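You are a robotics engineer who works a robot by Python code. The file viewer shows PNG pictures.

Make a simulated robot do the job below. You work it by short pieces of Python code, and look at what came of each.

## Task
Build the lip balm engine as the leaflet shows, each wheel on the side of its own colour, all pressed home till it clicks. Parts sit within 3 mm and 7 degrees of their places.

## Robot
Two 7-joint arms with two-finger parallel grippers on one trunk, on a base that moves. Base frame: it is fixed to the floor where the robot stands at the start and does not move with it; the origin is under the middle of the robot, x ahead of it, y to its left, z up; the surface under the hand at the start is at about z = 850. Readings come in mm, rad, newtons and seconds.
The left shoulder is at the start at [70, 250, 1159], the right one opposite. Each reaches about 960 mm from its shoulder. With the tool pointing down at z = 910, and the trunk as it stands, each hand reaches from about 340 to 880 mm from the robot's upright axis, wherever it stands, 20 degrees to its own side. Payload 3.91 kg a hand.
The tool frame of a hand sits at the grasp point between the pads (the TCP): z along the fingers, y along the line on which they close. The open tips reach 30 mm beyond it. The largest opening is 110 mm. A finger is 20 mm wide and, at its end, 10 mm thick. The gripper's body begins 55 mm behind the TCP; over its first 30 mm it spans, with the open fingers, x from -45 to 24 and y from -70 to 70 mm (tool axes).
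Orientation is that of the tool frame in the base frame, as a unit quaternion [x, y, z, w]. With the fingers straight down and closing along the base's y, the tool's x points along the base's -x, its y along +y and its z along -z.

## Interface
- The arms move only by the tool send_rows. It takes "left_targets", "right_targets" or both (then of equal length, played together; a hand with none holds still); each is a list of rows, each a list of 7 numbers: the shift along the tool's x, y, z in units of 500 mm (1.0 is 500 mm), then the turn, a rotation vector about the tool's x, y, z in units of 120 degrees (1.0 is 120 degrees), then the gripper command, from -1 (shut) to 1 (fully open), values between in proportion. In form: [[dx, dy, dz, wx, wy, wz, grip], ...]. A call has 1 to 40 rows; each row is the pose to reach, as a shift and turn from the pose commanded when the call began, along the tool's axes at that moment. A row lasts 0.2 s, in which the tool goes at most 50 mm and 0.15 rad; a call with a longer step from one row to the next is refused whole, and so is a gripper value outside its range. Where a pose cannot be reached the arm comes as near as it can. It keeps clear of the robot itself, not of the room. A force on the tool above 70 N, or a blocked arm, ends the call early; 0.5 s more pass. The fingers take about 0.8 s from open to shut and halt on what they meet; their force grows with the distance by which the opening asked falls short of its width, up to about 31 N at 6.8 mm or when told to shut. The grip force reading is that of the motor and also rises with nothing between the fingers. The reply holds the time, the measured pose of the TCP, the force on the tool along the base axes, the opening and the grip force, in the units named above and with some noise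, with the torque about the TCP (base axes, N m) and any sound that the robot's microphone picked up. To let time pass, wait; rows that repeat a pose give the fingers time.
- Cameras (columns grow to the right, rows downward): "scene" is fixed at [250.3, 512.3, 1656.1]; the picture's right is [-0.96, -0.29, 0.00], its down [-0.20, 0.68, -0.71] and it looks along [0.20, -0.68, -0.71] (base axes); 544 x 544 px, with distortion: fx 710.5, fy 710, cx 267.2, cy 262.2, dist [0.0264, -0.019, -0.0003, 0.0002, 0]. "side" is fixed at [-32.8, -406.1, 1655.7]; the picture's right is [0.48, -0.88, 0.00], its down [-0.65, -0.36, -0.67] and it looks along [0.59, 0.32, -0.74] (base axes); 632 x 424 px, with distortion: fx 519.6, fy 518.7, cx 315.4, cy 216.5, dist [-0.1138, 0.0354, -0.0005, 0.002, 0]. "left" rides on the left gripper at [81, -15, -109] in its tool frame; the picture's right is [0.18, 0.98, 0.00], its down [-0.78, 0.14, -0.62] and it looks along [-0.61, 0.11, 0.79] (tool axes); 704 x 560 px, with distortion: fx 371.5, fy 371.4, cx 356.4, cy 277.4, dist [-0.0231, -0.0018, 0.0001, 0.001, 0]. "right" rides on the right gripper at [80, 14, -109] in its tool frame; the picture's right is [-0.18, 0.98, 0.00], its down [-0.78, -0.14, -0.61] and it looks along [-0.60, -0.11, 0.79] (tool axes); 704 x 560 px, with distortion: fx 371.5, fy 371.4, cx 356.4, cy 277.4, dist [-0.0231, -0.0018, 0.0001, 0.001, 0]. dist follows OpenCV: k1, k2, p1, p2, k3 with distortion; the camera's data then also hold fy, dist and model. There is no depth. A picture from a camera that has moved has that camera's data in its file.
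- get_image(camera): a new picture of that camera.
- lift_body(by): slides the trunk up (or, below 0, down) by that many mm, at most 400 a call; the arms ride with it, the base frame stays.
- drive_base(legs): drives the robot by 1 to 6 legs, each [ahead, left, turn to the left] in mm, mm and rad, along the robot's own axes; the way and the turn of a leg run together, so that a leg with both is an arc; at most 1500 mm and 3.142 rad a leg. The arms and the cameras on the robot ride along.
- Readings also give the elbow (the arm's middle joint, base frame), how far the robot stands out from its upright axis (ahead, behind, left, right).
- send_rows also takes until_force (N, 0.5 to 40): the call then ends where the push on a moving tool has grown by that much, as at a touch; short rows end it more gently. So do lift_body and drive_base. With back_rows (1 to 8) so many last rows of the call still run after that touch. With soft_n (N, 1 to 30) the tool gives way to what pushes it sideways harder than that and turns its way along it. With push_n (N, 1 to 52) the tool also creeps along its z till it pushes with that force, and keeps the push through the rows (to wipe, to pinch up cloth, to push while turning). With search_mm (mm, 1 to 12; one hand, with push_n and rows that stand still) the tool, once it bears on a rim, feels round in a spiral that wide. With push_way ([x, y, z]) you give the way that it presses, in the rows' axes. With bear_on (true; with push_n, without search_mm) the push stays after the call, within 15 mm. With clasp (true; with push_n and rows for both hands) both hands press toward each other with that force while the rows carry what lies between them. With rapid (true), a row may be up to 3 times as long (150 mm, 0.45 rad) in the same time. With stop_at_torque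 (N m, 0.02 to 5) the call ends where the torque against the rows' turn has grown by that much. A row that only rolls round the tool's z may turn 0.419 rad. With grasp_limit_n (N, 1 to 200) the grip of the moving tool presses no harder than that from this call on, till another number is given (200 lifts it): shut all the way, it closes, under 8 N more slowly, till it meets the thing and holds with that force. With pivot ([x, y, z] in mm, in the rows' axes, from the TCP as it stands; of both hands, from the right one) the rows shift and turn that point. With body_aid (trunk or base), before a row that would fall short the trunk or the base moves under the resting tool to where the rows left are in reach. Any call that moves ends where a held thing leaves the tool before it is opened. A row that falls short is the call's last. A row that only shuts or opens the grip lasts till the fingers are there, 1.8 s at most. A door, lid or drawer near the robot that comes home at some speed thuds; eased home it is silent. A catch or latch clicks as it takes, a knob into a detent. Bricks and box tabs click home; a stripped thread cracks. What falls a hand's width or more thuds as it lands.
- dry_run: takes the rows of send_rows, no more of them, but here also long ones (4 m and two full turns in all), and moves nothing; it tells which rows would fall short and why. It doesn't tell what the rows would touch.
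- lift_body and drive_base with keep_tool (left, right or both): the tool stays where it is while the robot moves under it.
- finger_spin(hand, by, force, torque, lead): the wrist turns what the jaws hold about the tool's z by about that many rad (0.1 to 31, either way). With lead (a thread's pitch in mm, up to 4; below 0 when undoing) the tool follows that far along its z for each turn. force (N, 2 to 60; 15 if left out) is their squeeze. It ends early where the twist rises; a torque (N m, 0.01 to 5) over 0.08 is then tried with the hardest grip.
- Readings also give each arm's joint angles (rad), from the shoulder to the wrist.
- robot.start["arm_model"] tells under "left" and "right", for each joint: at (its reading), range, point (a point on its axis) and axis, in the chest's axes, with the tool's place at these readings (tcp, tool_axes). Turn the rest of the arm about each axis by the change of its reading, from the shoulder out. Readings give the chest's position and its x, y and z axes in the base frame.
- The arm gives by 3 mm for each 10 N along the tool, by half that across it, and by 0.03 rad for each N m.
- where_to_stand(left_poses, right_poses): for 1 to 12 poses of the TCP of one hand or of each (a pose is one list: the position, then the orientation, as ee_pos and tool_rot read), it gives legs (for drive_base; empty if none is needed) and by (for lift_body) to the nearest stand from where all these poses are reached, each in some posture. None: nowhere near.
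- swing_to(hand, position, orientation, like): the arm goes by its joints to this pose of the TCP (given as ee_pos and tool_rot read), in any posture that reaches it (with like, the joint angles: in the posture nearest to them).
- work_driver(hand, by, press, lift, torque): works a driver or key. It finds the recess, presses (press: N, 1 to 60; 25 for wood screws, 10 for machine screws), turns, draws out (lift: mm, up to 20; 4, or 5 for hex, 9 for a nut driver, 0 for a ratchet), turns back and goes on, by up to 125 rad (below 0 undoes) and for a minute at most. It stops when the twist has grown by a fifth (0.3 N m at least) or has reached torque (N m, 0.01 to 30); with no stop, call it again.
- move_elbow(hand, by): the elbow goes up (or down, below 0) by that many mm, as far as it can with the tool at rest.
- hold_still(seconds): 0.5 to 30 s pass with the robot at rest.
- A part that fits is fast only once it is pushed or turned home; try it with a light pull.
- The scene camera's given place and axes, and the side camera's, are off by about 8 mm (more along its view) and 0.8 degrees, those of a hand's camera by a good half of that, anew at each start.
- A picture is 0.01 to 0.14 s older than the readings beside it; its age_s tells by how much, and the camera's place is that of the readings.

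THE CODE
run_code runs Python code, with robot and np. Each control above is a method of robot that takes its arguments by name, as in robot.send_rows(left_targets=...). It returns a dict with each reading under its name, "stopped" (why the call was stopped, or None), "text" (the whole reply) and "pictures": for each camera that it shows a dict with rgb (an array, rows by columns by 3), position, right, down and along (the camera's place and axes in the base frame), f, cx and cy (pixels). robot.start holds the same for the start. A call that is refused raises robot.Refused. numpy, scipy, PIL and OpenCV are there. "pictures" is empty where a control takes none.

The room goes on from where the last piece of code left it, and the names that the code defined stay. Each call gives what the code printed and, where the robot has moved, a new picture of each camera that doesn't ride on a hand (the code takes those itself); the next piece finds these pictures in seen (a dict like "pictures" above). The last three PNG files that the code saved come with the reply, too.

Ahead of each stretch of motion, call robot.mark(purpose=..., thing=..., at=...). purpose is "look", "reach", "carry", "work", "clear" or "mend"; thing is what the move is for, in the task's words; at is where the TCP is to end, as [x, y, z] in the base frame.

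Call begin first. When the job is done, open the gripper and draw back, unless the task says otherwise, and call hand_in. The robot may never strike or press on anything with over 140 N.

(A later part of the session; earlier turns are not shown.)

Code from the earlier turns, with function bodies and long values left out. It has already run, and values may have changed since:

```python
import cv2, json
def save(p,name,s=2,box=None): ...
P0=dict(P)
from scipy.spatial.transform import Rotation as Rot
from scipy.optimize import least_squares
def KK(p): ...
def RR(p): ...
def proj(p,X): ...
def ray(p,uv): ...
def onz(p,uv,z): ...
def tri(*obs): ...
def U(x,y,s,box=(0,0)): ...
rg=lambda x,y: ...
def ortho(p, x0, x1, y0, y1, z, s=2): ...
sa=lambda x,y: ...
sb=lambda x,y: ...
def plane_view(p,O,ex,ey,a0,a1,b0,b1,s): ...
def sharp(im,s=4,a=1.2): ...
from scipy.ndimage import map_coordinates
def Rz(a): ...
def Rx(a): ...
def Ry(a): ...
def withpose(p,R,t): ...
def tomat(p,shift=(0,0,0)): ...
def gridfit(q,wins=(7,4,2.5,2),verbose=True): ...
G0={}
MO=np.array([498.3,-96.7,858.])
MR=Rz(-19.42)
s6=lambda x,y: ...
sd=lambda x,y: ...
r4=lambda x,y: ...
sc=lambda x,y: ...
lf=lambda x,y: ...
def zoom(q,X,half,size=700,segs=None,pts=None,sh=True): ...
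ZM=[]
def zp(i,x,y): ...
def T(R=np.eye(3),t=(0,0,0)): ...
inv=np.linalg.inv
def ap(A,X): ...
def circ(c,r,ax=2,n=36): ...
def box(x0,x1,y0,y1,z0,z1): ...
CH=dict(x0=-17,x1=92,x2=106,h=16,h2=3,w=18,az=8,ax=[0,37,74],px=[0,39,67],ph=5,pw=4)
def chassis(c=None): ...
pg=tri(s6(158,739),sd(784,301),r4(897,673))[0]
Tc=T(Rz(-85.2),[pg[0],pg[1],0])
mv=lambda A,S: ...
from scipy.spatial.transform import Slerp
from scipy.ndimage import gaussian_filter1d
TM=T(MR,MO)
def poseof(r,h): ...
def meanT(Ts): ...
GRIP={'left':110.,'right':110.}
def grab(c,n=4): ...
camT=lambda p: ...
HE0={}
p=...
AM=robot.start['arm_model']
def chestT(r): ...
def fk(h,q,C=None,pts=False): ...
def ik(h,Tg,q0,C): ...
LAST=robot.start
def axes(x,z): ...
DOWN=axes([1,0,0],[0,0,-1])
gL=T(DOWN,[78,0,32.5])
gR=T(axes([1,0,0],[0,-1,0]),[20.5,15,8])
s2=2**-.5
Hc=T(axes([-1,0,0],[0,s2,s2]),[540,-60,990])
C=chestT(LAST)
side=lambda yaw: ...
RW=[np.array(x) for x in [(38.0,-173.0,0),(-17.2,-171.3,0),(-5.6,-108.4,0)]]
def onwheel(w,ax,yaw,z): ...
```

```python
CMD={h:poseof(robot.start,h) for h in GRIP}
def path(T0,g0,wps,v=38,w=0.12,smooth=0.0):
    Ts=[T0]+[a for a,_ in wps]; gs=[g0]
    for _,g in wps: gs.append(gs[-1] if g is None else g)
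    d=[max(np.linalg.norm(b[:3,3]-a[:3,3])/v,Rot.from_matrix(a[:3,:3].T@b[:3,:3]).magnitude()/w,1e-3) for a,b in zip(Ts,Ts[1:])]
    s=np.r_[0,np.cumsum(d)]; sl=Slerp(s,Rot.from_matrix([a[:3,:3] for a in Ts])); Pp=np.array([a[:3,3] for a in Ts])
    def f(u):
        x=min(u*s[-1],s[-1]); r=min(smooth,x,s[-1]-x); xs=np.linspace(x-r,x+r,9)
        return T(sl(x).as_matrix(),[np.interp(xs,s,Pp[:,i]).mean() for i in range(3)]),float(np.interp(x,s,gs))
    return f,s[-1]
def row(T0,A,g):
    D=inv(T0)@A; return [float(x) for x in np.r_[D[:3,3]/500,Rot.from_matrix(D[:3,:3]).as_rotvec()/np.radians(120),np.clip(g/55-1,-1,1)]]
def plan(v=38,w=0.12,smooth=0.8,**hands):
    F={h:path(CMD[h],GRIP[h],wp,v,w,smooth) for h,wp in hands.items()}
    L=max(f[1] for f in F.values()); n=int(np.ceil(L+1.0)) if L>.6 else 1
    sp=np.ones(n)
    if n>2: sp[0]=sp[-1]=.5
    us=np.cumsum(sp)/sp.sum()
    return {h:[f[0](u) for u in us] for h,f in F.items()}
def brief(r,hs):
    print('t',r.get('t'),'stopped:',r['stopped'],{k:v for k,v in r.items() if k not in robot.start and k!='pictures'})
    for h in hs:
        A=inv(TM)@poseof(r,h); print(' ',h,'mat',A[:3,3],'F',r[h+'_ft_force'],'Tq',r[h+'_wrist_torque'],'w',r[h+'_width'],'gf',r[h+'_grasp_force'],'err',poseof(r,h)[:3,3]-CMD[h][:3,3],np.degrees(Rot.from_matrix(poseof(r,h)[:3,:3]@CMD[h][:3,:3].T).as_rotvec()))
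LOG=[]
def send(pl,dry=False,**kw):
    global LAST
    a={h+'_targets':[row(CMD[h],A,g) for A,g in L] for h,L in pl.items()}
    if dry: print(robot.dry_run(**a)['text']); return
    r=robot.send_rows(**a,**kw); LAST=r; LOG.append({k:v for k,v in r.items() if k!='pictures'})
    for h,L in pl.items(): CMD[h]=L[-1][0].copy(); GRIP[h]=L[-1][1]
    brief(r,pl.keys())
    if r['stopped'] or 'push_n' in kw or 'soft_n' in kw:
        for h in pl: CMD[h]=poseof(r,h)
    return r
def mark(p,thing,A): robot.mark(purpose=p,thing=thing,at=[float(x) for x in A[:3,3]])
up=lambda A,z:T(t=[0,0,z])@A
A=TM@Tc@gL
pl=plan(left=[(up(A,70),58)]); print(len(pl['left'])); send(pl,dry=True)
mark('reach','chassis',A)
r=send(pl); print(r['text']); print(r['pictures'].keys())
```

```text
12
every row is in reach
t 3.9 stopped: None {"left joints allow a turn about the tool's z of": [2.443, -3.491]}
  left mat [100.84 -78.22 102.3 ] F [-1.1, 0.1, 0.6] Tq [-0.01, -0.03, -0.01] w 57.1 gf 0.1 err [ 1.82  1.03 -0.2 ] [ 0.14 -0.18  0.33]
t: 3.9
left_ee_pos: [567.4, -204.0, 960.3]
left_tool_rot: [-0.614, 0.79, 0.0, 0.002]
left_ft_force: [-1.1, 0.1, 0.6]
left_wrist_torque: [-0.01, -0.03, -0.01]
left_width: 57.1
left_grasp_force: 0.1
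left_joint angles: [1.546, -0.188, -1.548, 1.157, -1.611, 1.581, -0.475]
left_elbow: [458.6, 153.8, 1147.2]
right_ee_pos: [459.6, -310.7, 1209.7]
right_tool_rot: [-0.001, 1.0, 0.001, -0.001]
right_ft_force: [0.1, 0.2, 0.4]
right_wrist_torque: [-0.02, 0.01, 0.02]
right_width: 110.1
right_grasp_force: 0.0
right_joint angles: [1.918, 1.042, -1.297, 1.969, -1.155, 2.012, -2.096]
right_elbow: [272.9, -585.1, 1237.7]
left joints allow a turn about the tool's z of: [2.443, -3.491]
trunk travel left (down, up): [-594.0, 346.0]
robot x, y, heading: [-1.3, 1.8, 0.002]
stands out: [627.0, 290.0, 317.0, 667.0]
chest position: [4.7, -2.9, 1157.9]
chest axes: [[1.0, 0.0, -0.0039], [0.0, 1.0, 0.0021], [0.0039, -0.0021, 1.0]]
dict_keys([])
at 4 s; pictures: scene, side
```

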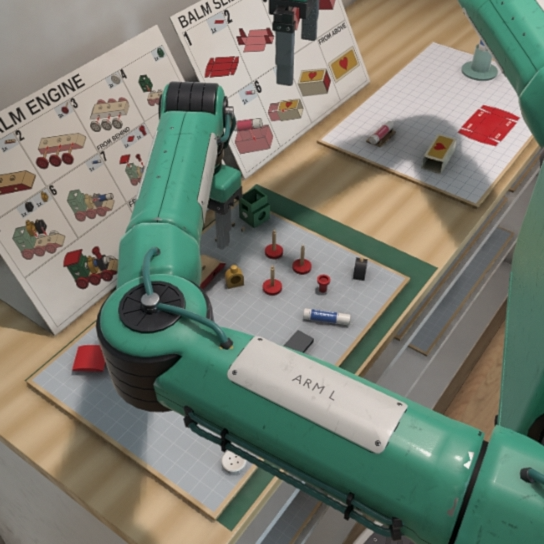

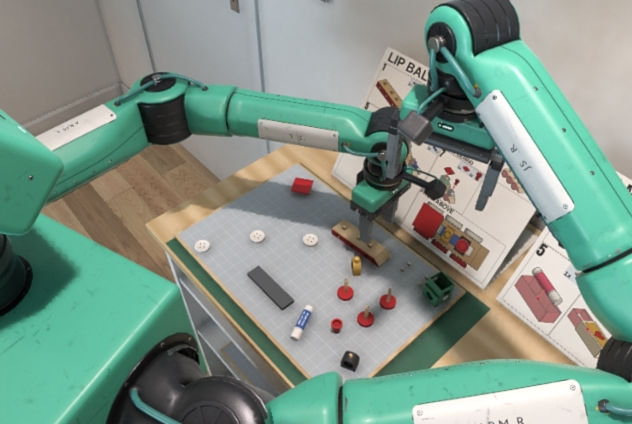

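```python
OBS=[('left',camT(P0['left']),camT(G0['left']),G0['left']['n']),('right',camT(P0['right']),camT(G0['right']),G0['right']['n'])]
DH={h:inv(camT(P0[h]))@TM@camT(G0[h]) for h in GRIP}   # mount correction
VIEWS=[]
def look(h,n=4,add=True,wins=(6,3.5,2,1.5)):
    p=grab(h,n)
    if h in ('scene','side'):
        q=dict(G0[h]); q['rgb']=p['rgb']; return q
    A=inv(TM)@camT(p)@DH[h]; q=withpose(p,A[:3,:3].T,A[:3,3]); q['rep']=camT(p)
    if add:
        q=gridfit(q,wins); D=inv(A)@camT(q); print(h,'vs predicted',camT(q)[:3,3]-A[:3,3],np.degrees(Rot.from_matrix(D[:3,:3]).as_rotvec()))
        OBS.append((h,camT(p),camT(q),q['n']))
    VIEWS.append((h,q)); return q
q=look('left'); qL1=q
print(np.round(inv(poseof(LAST,'left'))@q['rep'],4).tolist())
qr=look('right'); print(np.round(inv(poseof(LAST,'right'))@qr['rep'],4).tolist(), qr['rep'][:3,3])
save(q,'a.png',2); save(zoom(q,ap(Tc,[55,0,8]),72,1100,mv(Tc,chassis())),'b.png',1); save(qr,'c.png',2)
```

```text
grid n 495 med px 0.054 inl 0.95 [ 116.13 -154.95  213.37]
left vs predicted [-2.92  0.17 -0.43] [-0.05 -0.08 -0.01]
[[0.1785, -0.7782, -0.6021, 79.0025], [0.9839, 0.1412, 0.1092, -13.6684], [0.0001, -0.6119, 0.7909, -109.4167], [0.0, 0.0, 0.0, 1.0]]
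grid n 903 med px 0.068 inl 0.99 [ -50.62 -232.01  466.56]
right vs predicted [0.48 1.12 1.81] [-0.09 -0.12  0.04]
[[-0.1795, -0.776, -0.6046, 80.3942], [0.9838, -0.1412, -0.1109, 12.6798], [0.0007, -0.6147, 0.7888, -109.5144], [0.0, 0.0, 0.0, 1.0]] [ 379.4 -298.4 1319.4]
at 4 s; pictures: a.png, b.png, c.png
```

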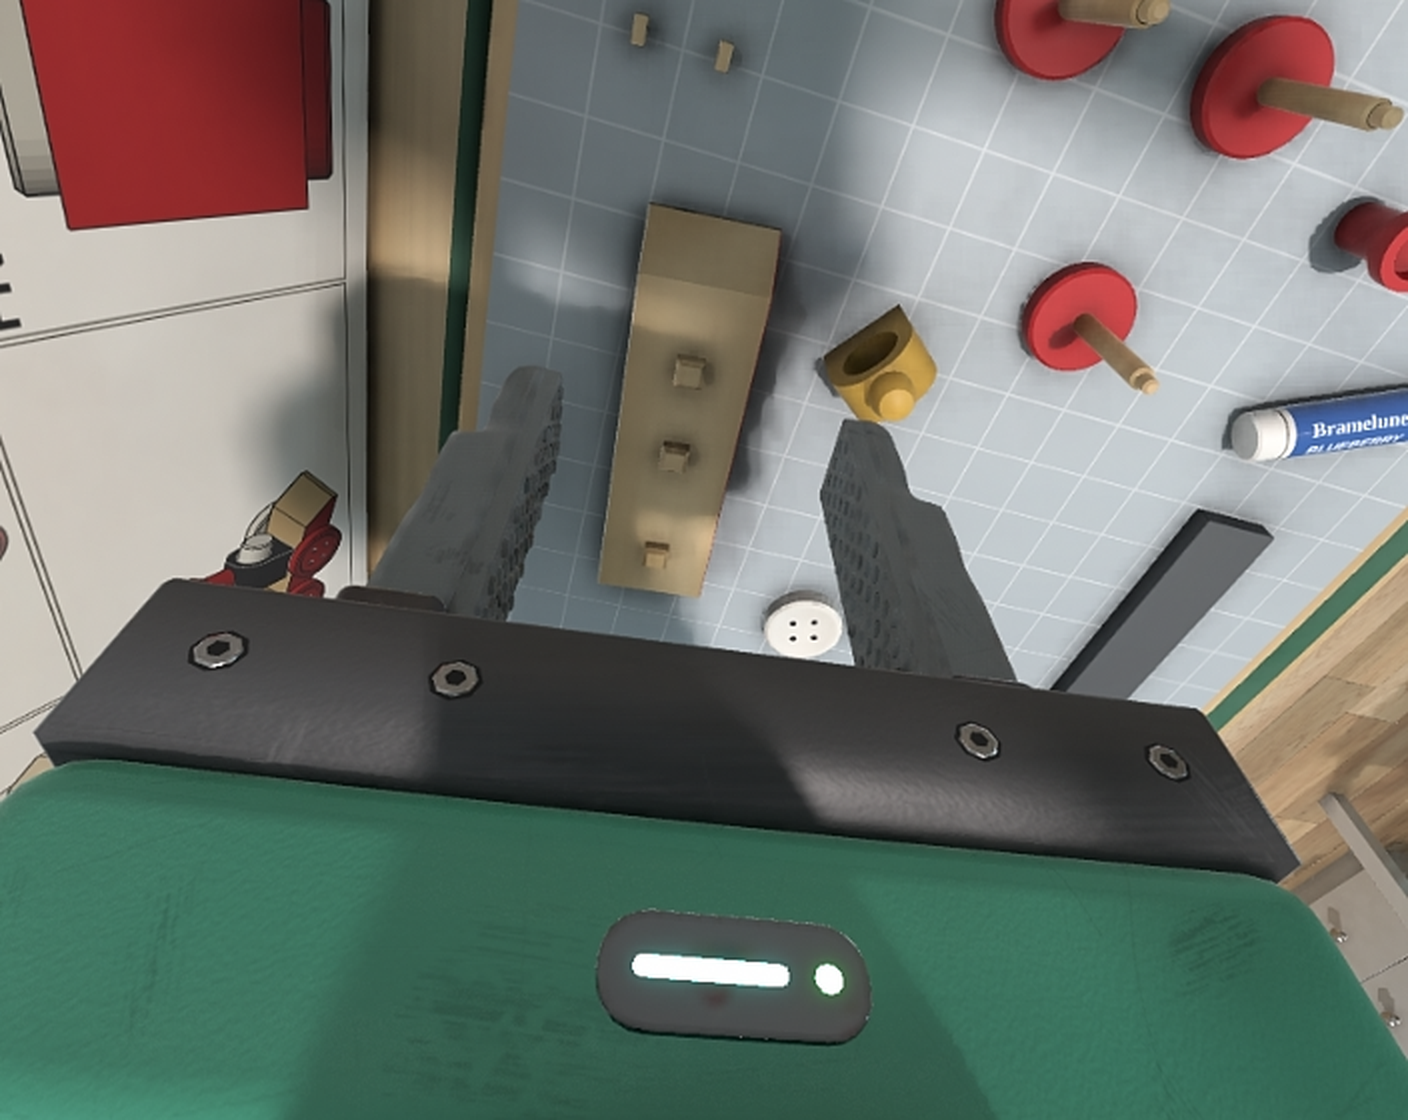

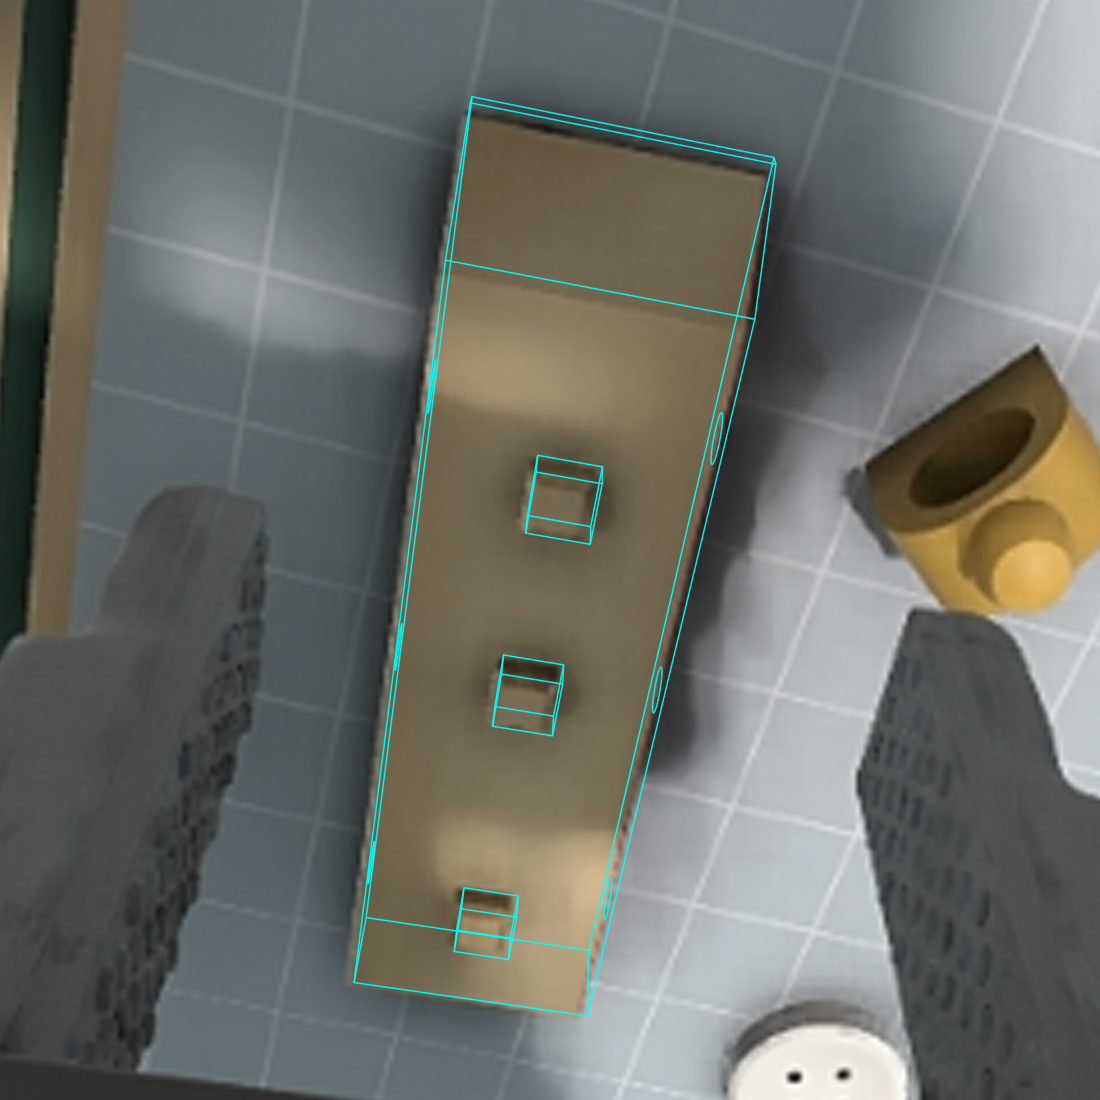

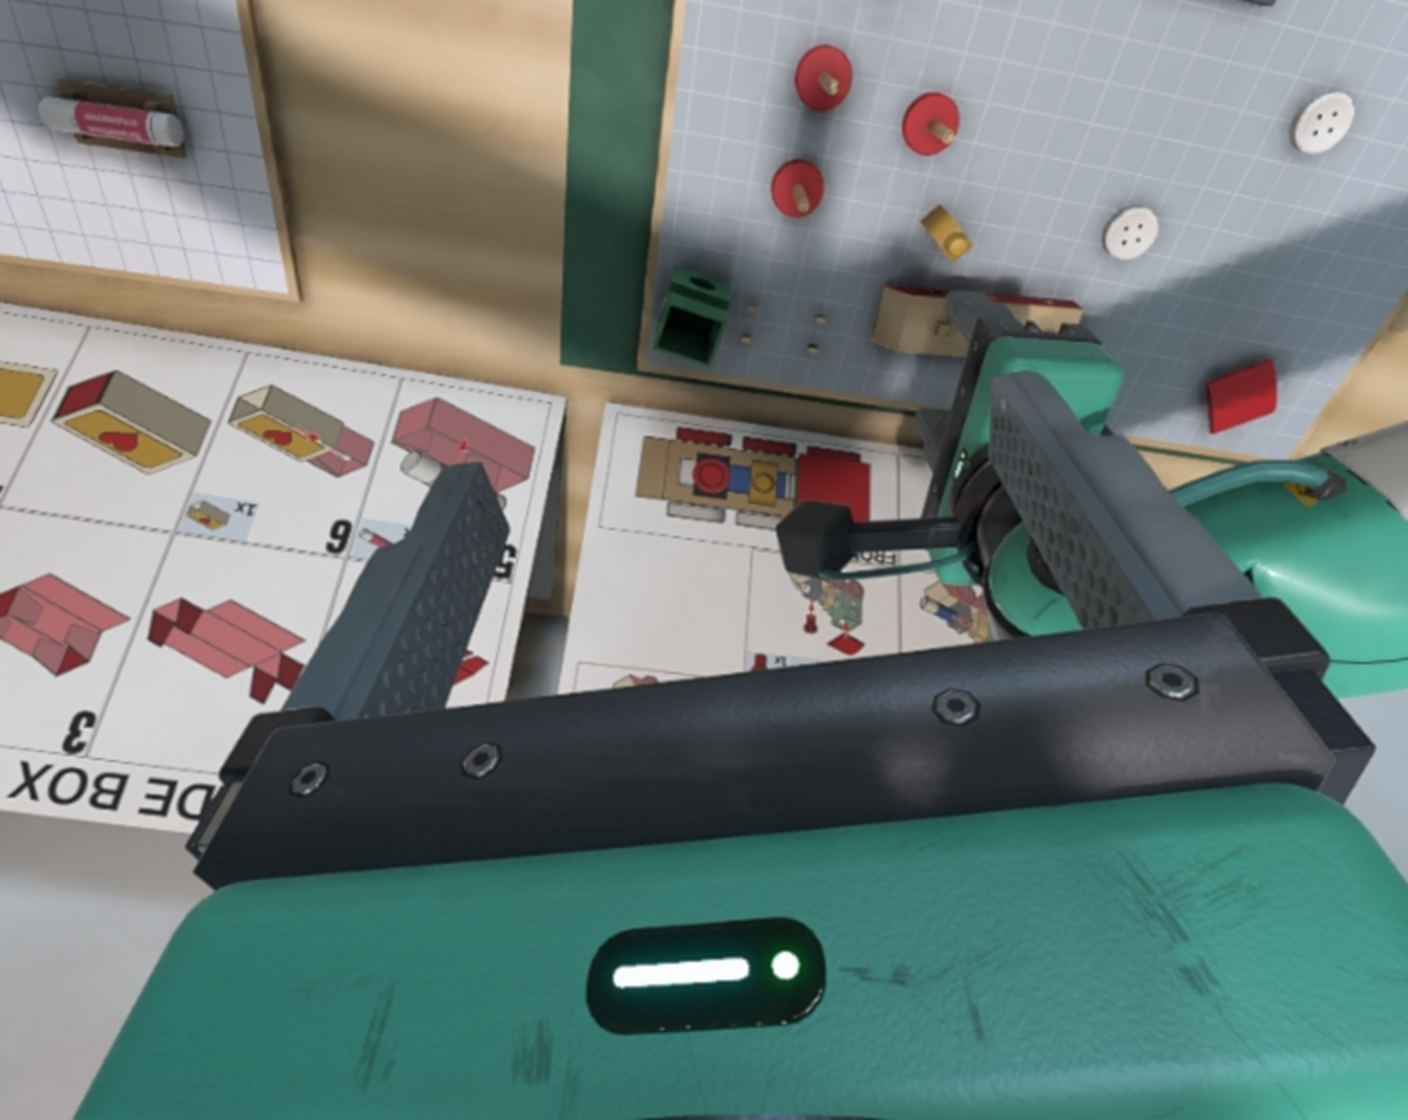

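```python
HEN={}
for h,pos,rt,dn,al in [('left',[80,-14.3,-109.3],None,None,None),('right',[80,14.0,-109.6],None,None,None)]:
    Ts=[HE0[h],inv(poseof(LAST,h))@(q if h=='left' else qr)['rep']]
    HEN[h]=meanT(Ts); HEN[h][:3,3]=pos
HE=dict(HEN)
def intool(p,h): return withpose(p,HE[h][:3,:3].T,HE[h][:3,3])
def fingers(w): return box(-10,10,w/2,w/2+10,-30,30)+box(-10,10,-w/2-10,-w/2,-30,30)
ZM.clear()
ims=[zoom(intool(p,'left'),[0,s*(w/2+3),15],28,700,fingers(w)) for p,w in [(P0['left'],110),(qL1,57.1)] for s in (-1,1)]
save(np.vstack([np.hstack(ims[:2]),np.hstack(ims[2:])]),'a.png',1)
Tt=camT(qL1)@inv(HE['left']); print(Tt)
S1=look('scene');S2=look('side')
save(np.hstack([zoom(s,ap(Tt,[0,0,0]),60,750,mv(Tt,fingers(57.1))) for s in (S1,S2)]),'b.png',1)
```

```text
[[  0.09  -1.     0.    94.68]
 [ -1.    -0.09   0.   -76.13]
 [ -0.    -0.    -1.   104.38]
 [  0.     0.     0.     1.  ]]
at 4 s; pictures: a.png, b.png
```

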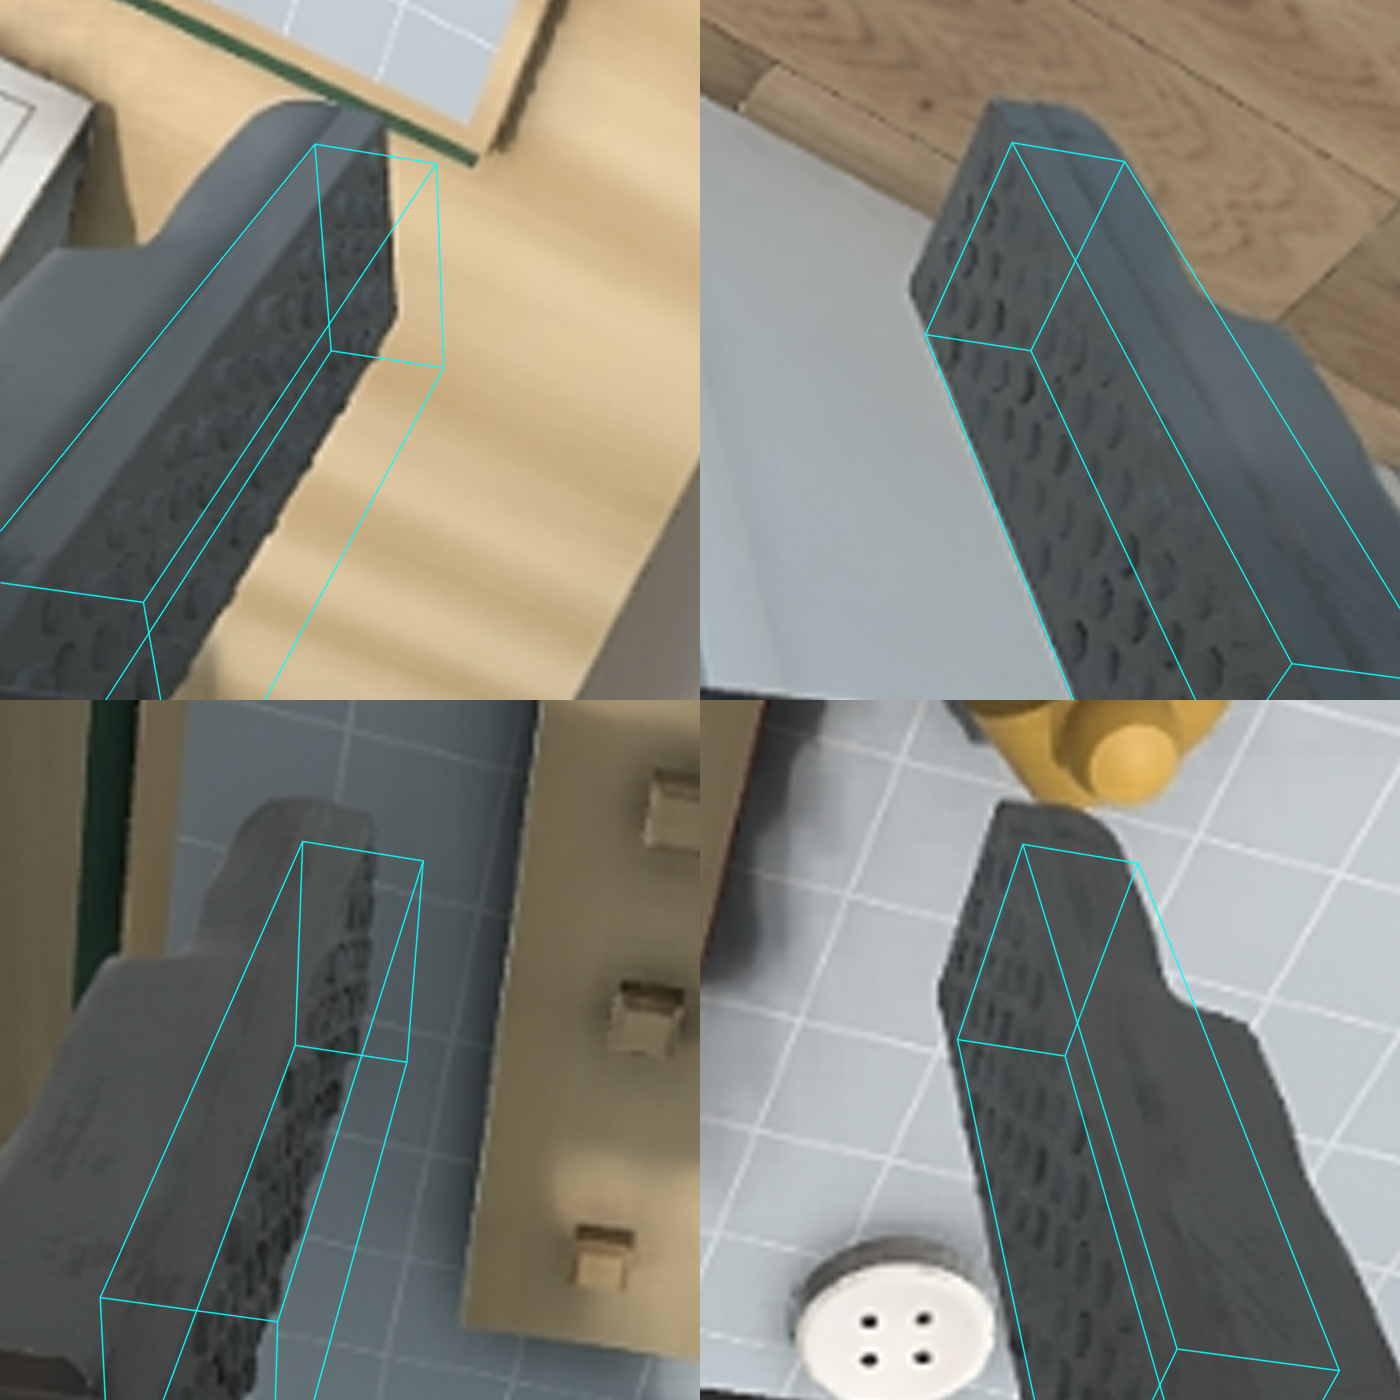

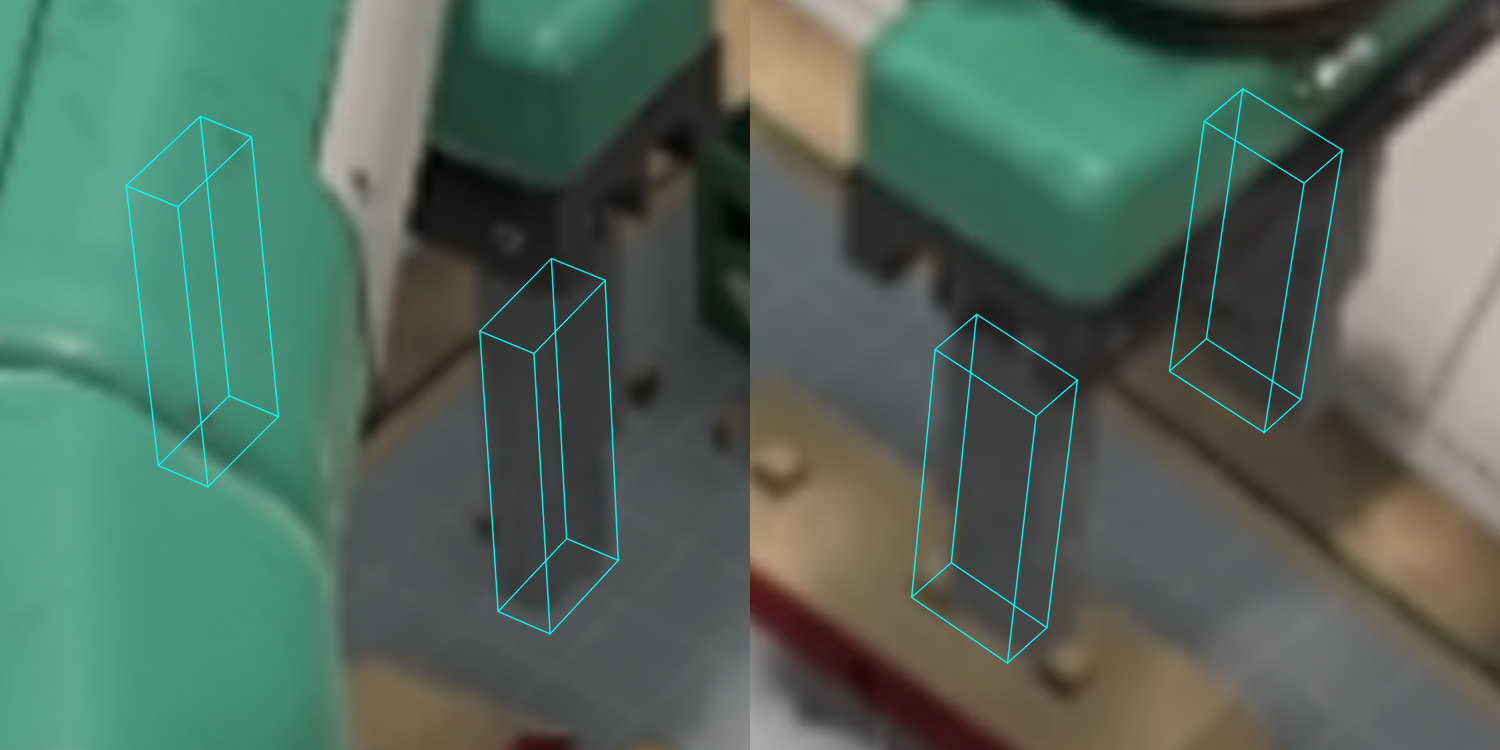

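```python
FO=[]
for i,x,y,X in [(0,386,113,(10,-55,30)),(0,398,314,(-10,-55,30)),(1,291,99,(10,55,30)),(1,209,292,(-10,55,30)),(2,376,111,(10,-28.6,30)),(3,300,100,(10,28.6,30)),(3,238,296,(-10,28.6,30))]:
    FO.append(('left',np.array(X,float),np.array(zp(i,x,y)[1])))
ZM.clear()
ims=[zoom(intool(P0['right'],'right'),[0,s*58,15],28,700,fingers(110)) for s in (-1,1)]
save(np.hstack(ims),'a.png',1)
```

```text
at 4 s; pictures: a.png
```

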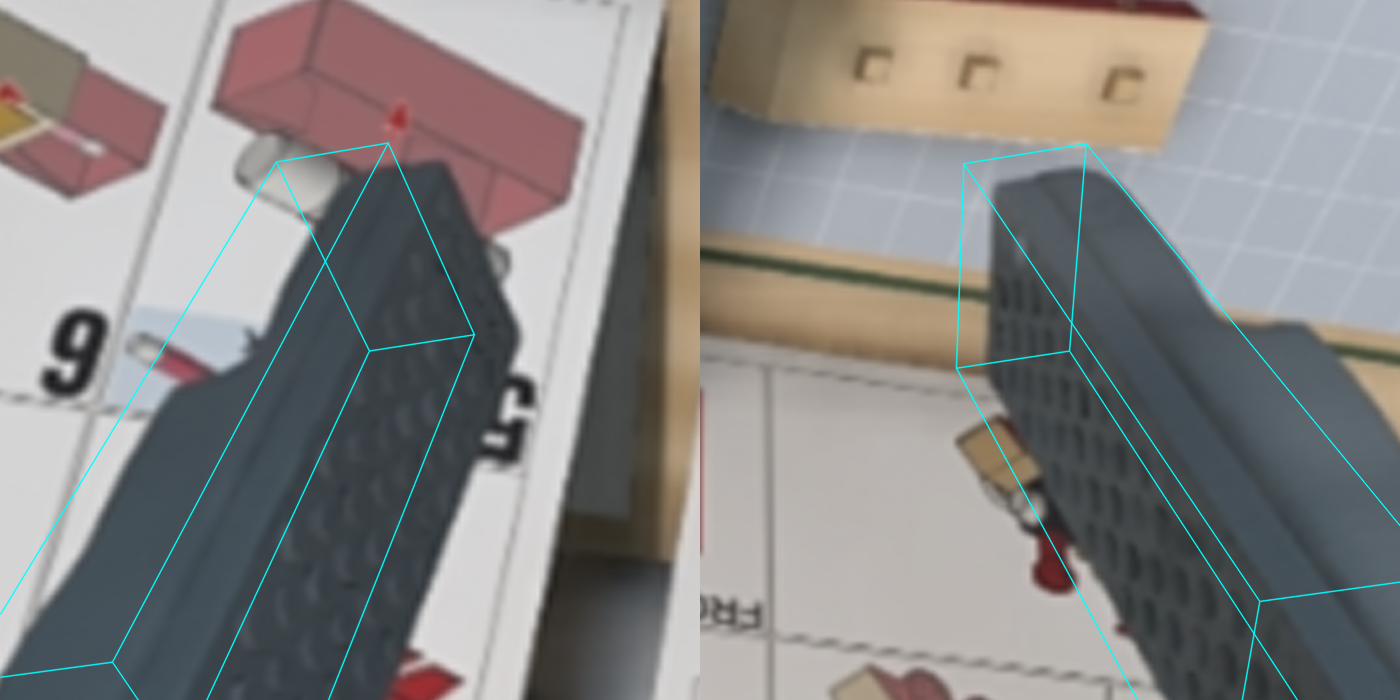

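```python
for i,x,y,X in [(0,444,160,(10,-55,30)),(0,524,340,(-10,-55,30)),(1,294,184,(10,55,30)),(1,287,378,(-10,55,30))]:
    FO.append(('right',np.array(X,float),np.array(zp(i,x,y)[1])))
def dT(x): return T(Rot.from_rotvec(np.radians(x[3:6])).as_matrix(),x[:3])
def vec(D): return np.r_[D[:3,3],np.degrees(Rot.from_matrix(D[:3,:3]).as_rotvec())]
EXTRA=[]
def calib(verbose=True):
    global TM,DH
    def un(x): return {'left':HEN['left']@dT(x[:6]),'right':HEN['right']@dT(x[6:12])},T(Rz(-19.42+x[15]),MO+x[12:15])
    def res(x):
        he,tm=un(x); R=[x[:12]/np.tile([3,3,4,.3,.3,.3],2),x[12:16]/[3,3,5,.2],x[16:19]/[.5,.3,.5]]
        for h,rep,cm,n in OBS:
            R.append(vec(inv(rep@inv(HEN[h]))@tm@cm@inv(he[h]))/[.7,.7,.7,.15,.15,.15]*(1 if n>150 else .3))
        for h,X,uv in FO:
            R.append((proj(withpose(P0[h],he[h][:3,:3].T,he[h][:3,3]),X+np.sign(X)*x[16:19])[0]-uv)/.6)
        for f in EXTRA: R.append(f(he))
        return np.concatenate(R)
    s=least_squares(res,np.zeros(19),loss='soft_l1',f_scale=2); he,TM=un(s.x); HE.update(he); DH={h:inv(HEN[h])@HE[h] for h in HE}
    if verbose:
        print('x',s.x,'rms',np.sqrt(np.mean(s.fun**2))); print('sd',np.sqrt(np.diag(inv(s.jac.T@s.jac))))
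calib()
tool=lambda h,q:camT(q)@inv(HE[h])
print(vec(inv(Tc@gL)@tool('left',qL1)))
Tt=tool('left',qL1)
save(np.hstack([zoom(s,ap(Tt,[0,0,0]),60,750,mv(Tt,fingers(57.1))) for s in (S1,S2)]),'b.png',1)
Tt=tool('right',qr)
save(np.hstack([zoom(s,ap(Tt,[0,0,0]),75,750,mv(Tt,fingers(110))) for s in (S1,S2)]),'a.png',1)
ZM.clear()
save(np.hstack([zoom(s,[46.5,-82.8,15],30,500) for s in (qL1,G0['right'],G0['scene'])]),'c.png',1)
```

```text
x [ 2.13  2.99  2.17 -0.24  0.23 -0.1  -2.28 -1.62 -4.36 -0.35 -0.45 -0.05  2.09  0.01 -1.93  0.06 -0.27  0.54  0.02] rms 0.6645126132625531
sd [0.33 0.44 0.85 0.1  0.11 0.09 0.37 0.45 0.83 0.1  0.11 0.09 0.47 0.43 0.89 0.08 0.1  0.23 0.49]
[ -0.47   1.07 -71.42   0.22  -0.02  -0.2 ]
at 4 s; pictures: b.png, a.png, c.png
```

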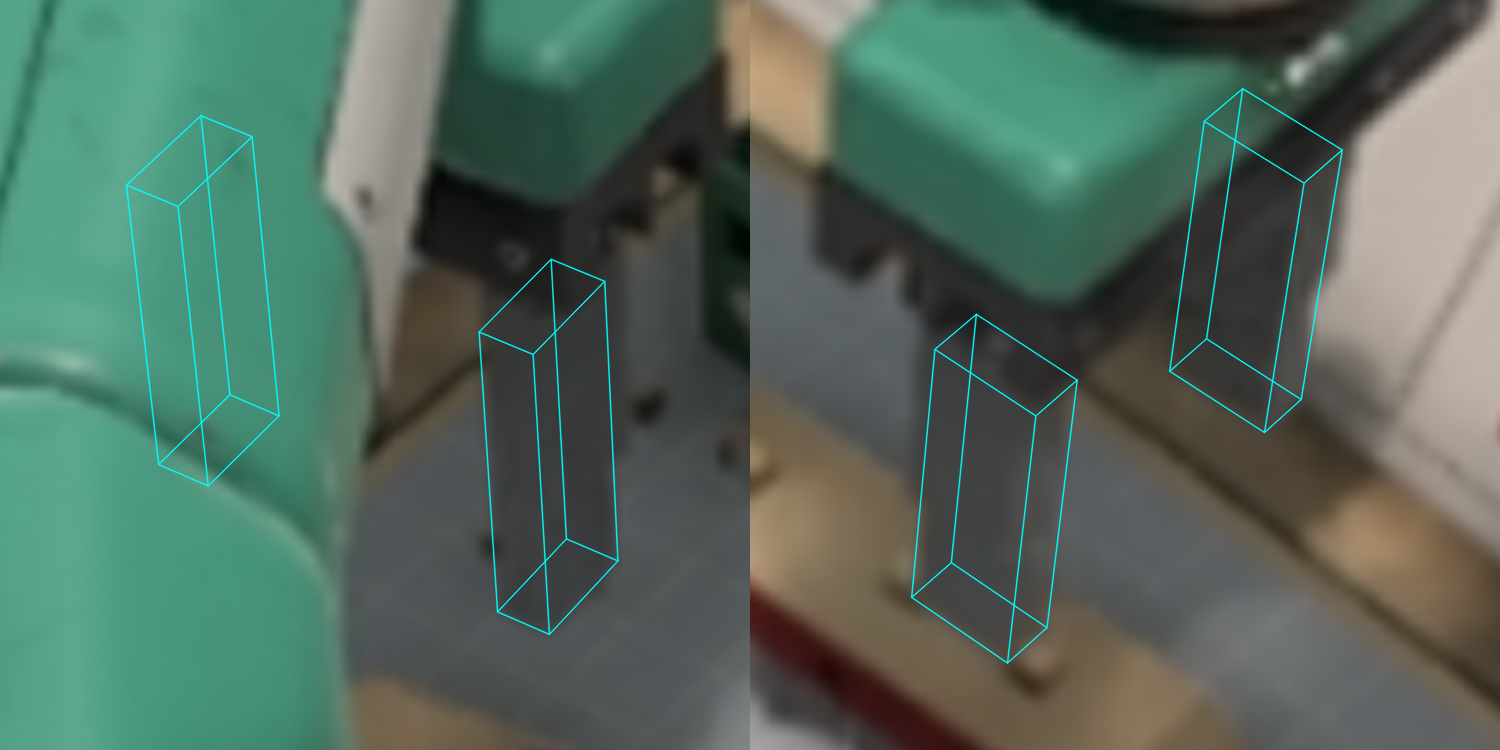

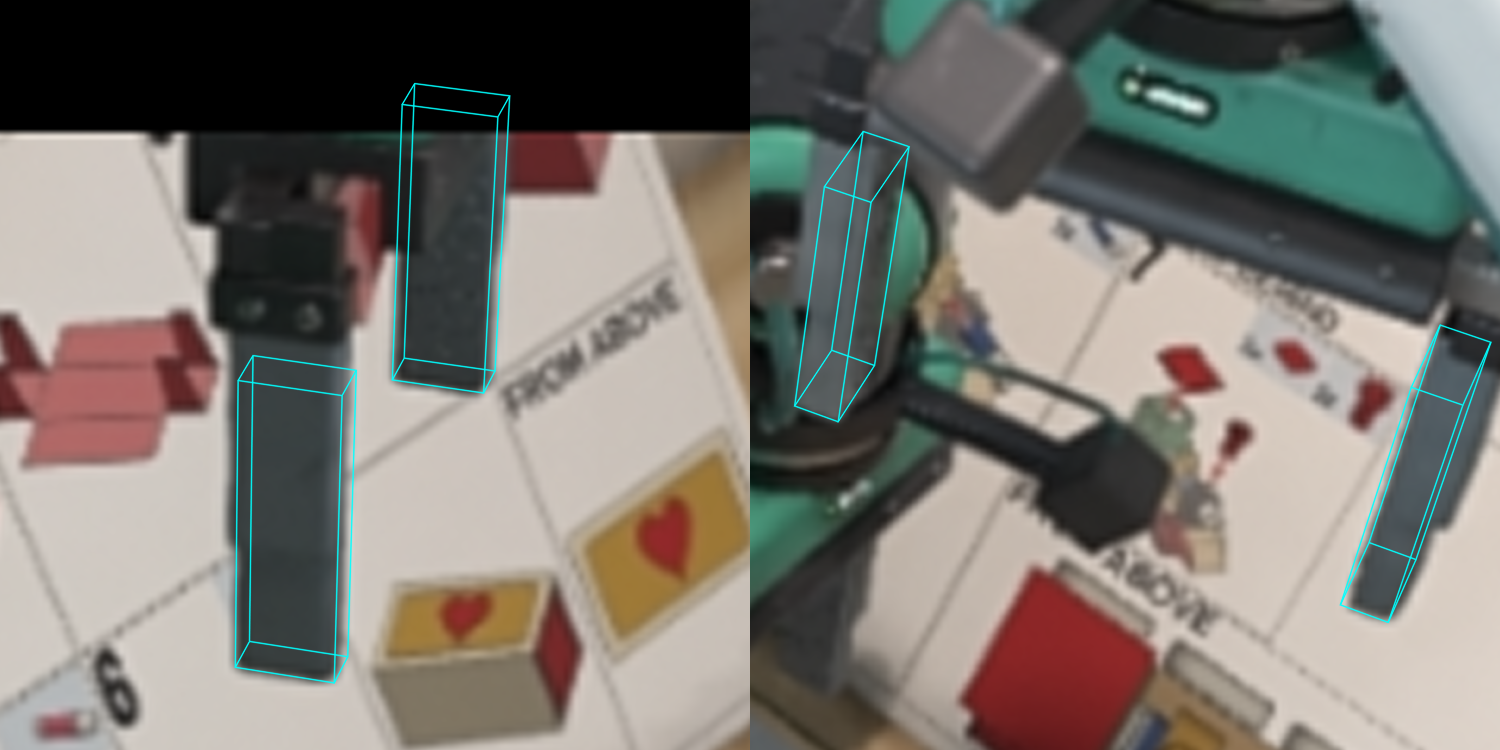

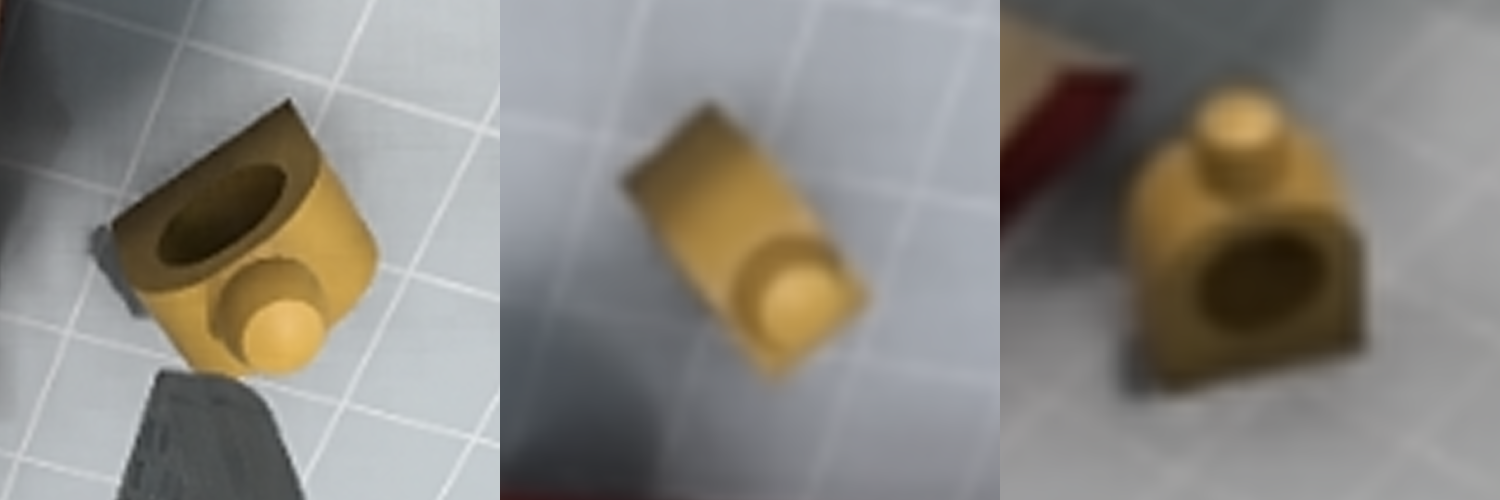

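```python
a=onz(*zp(0,110,228),0); b=onz(*zp(0,290,98),0); print(a,b,np.linalg.norm(a-b),ap(inv(Tc),a))
def samp(S,step=1.5,ns=None):
    # points and tangents along polylines
    P_,D_,N=[],[],[]
    for k,s in enumerate(S):
        s=np.asarray(s,float)
        if len(s)==2:
            n=ns[k] if ns else max(2,int(np.linalg.norm(s[1]-s[0])/step)); u=(np.arange(n)+.5)/n
            P_.append(s[0]+u[:,None]*(s[1]-s[0])); D_.append(np.tile(s[1]-s[0],(n,1)))
        else:
            n=len(s)-2; P_.append(s[1:-1]); D_.append(s[2:]-s[:-2])
        N.append(n)
    D=np.vstack(D_); return np.vstack(P_),D/np.linalg.norm(D,axis=1)[:,None],N
def edgefit(views,x0,sig,wins=(4,2.5,1.5),thr=3,verbose=True):
    # views: list of (q, fun(x)->polylines in q's frame)
    x=np.array(x0,float); x0=x.copy()
    for w in wins:
        E=[]
        for q,f in views:
            X,D,N=samp(f(x)); uv=proj(q,X); t=proj(q,X+.1*D)-uv; t/=np.linalg.norm(t,axis=1)[:,None]+1e-12; n=np.c_[-t[:,1],t[:,0]]
            s=np.arange(-w-1.5,w+1.51,.1); u=uv[:,None]+s[None,:,None]*n[:,None]; rgb=np.asarray(q['rgb'],float)
            if 'spl' not in q or q['spl'][0] is not q['rgb']:
                from scipy.ndimage import spline_filter
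                q['spl']=(q['rgb'],[spline_filter(rgb[...,j]) for j in range(3)])
            pr=np.stack([map_coordinates(q['spl'][1][j],[u[...,1],u[...,0]],order=3,prefilter=False,mode='nearest') for j in range(3)],-1)
            g=np.linalg.norm(gaussian_filter1d(pr,5,axis=1,order=1),axis=-1)[:,15:-15]*10; ss=s[15:-15]
            i=g.argmax(1); amp=g.max(1); ok=(amp>thr)&(i>0)&(i<len(ss)-1)&(uv>2).all(1)&(uv<np.array(rgb.shape[1::-1])-3).all(1)
            E.append((N,ok,(uv+ss[i][:,None]*n)[ok],n[ok],np.minimum(1,amp[ok]/12)))
        def res(x): return np.concatenate([((proj(q,samp(f(x),ns=N)[0][ok])-o)*n).sum(1)*wt if ok.any() else np.zeros(0) for (q,f),(N,ok,o,n,wt) in zip(views,E)]+[np.tile((x-x0)/np.array(sig)*.2,9)])
        so=least_squares(res,x,loss='cauchy',f_scale=max(.3,w/5)); x=so.x
    if verbose: print('fit',x,'sd',.35*np.sqrt(np.diag(inv(so.jac.T@so.jac))),'n',[int(e[1].sum()) for e in E],'med %.2f'%np.median(np.abs(so.fun[:-9*len(x)])))
    return x,[e[2] for e in E]
L2=lambda a,b:np.array([a,b],float)
def top(x):
    A=T(Rz(x[2]),[x[0],x[1],0]); x0,x2,h,w,p1,p2,pw=x[3:10]
    S=[L2([x0,-w,h],[90,-w,h]),L2([x0,w,h],[90,w,h]),L2([x0,-w,h],[x0,w,h])]
    return A,S
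def fl(x):
    A,S=top(x); x0,x2,h,w,p1,p2,pw=x[3:10]
    S+=[L2([x2,-w,0],[x2,w,0])]+[L2([p+pw,-3,h],[p+pw,3,h]) for p in (0,p1,p2)]
    return mv(A,S)
ft=lambda x:mv(*top(x))
x,E=edgefit([(qL1,fl),(G0['scene'],ft),(G0['side'],ft),(G0['right'],ft)],[92.9,-2.1,-85.2,-17,104,16,18,38.5,66.5,4],[3,.3,3,3,3,3,1,2,2,.01])
Tc=T(Rz(x[2]),[x[0],x[1],0]); CH.update(x2=104,x1=90,h2=1)
print(vec(inv(Tc@gL)@tool('left',qL1)))
```

```text
[ 59.75 -75.27   0.  ] [ 44.47 -97.05   0.  ] 26.603144713740008 [ 70.17 -39.2    0.  ]
fit [ 93.99  -1.82 -85.41 -17.71 103.86  15.57  18.1   38.48  64.99   4.  ] sd [0.05 0.21 0.04 0.22 0.21 0.07 0.02 0.27 0.24 0.01] n [200, 165, 165, 165] med 0.10
[ -0.31   1.85 -71.42   0.22  -0.02  -0.41]
at 4 s; pictures: none, as the robot has not moved
```

```python
CORR={h:np.eye(4) for h in GRIP}
def sync(h,q):
    # command offset, so that cm(h,A) puts the tool at mat pose A
    CORR[h]=inv(TM@tool(h,q))@CMD[h]; print(h,'corr',vec(CORR[h]))
cm=lambda h,A:TM@A@CORR[h]
sync('left',qL1); sync('right',qr)
A=cm('left',Tc@gL)
pl=plan(v=20,left=[(A,None)]); pl['left']=[(a,44.) for a,g in pl['left']]+[(A,44.),(A,0.)]
mark('reach','chassis',A); r=send(pl)
qL2=look('left'); print(vec(inv(Tc@gL)@tool('left',qL2)))
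save(qL2,'a.png',2); save(zoom(qL2,ap(Tc,[65,0,8]),60,1100,mv(Tc,chassis())),'b.png',1)
```

```text
left corr [ 1.09  1.04 -0.51 -0.22  0.02  0.25]
right corr [ 0.26  0.08 -0.29  0.07 -0.04 -0.01]
t 5.9 stopped: None {'left_mean force': [-0.09, -0.16, 0.06], 'right_mean force': [0.14, 0.02, -0.01], "left joints allow a turn about the tool's z of": [2.443, -3.491]}
  left mat [ 99.37 -79.14  33.93] F [1.1, -0.1, -0.4] Tq [0.0, -0.02, -0.01] w 35.4 gf 31.3 err [0.62 1.49 0.92] [ 0.13 -0.24  0.24]
grid n 264 med px 0.051 inl 0.98 [ 117.14 -156.09  141.6 ]
left vs predicted [-0.05 -1.43 -1.07] [0.02 0.   0.07]
[ 0.39  0.68 -0.   -0.06 -0.23  0.17]
at 6 s; pictures: scene, side, a.png, b.png
```

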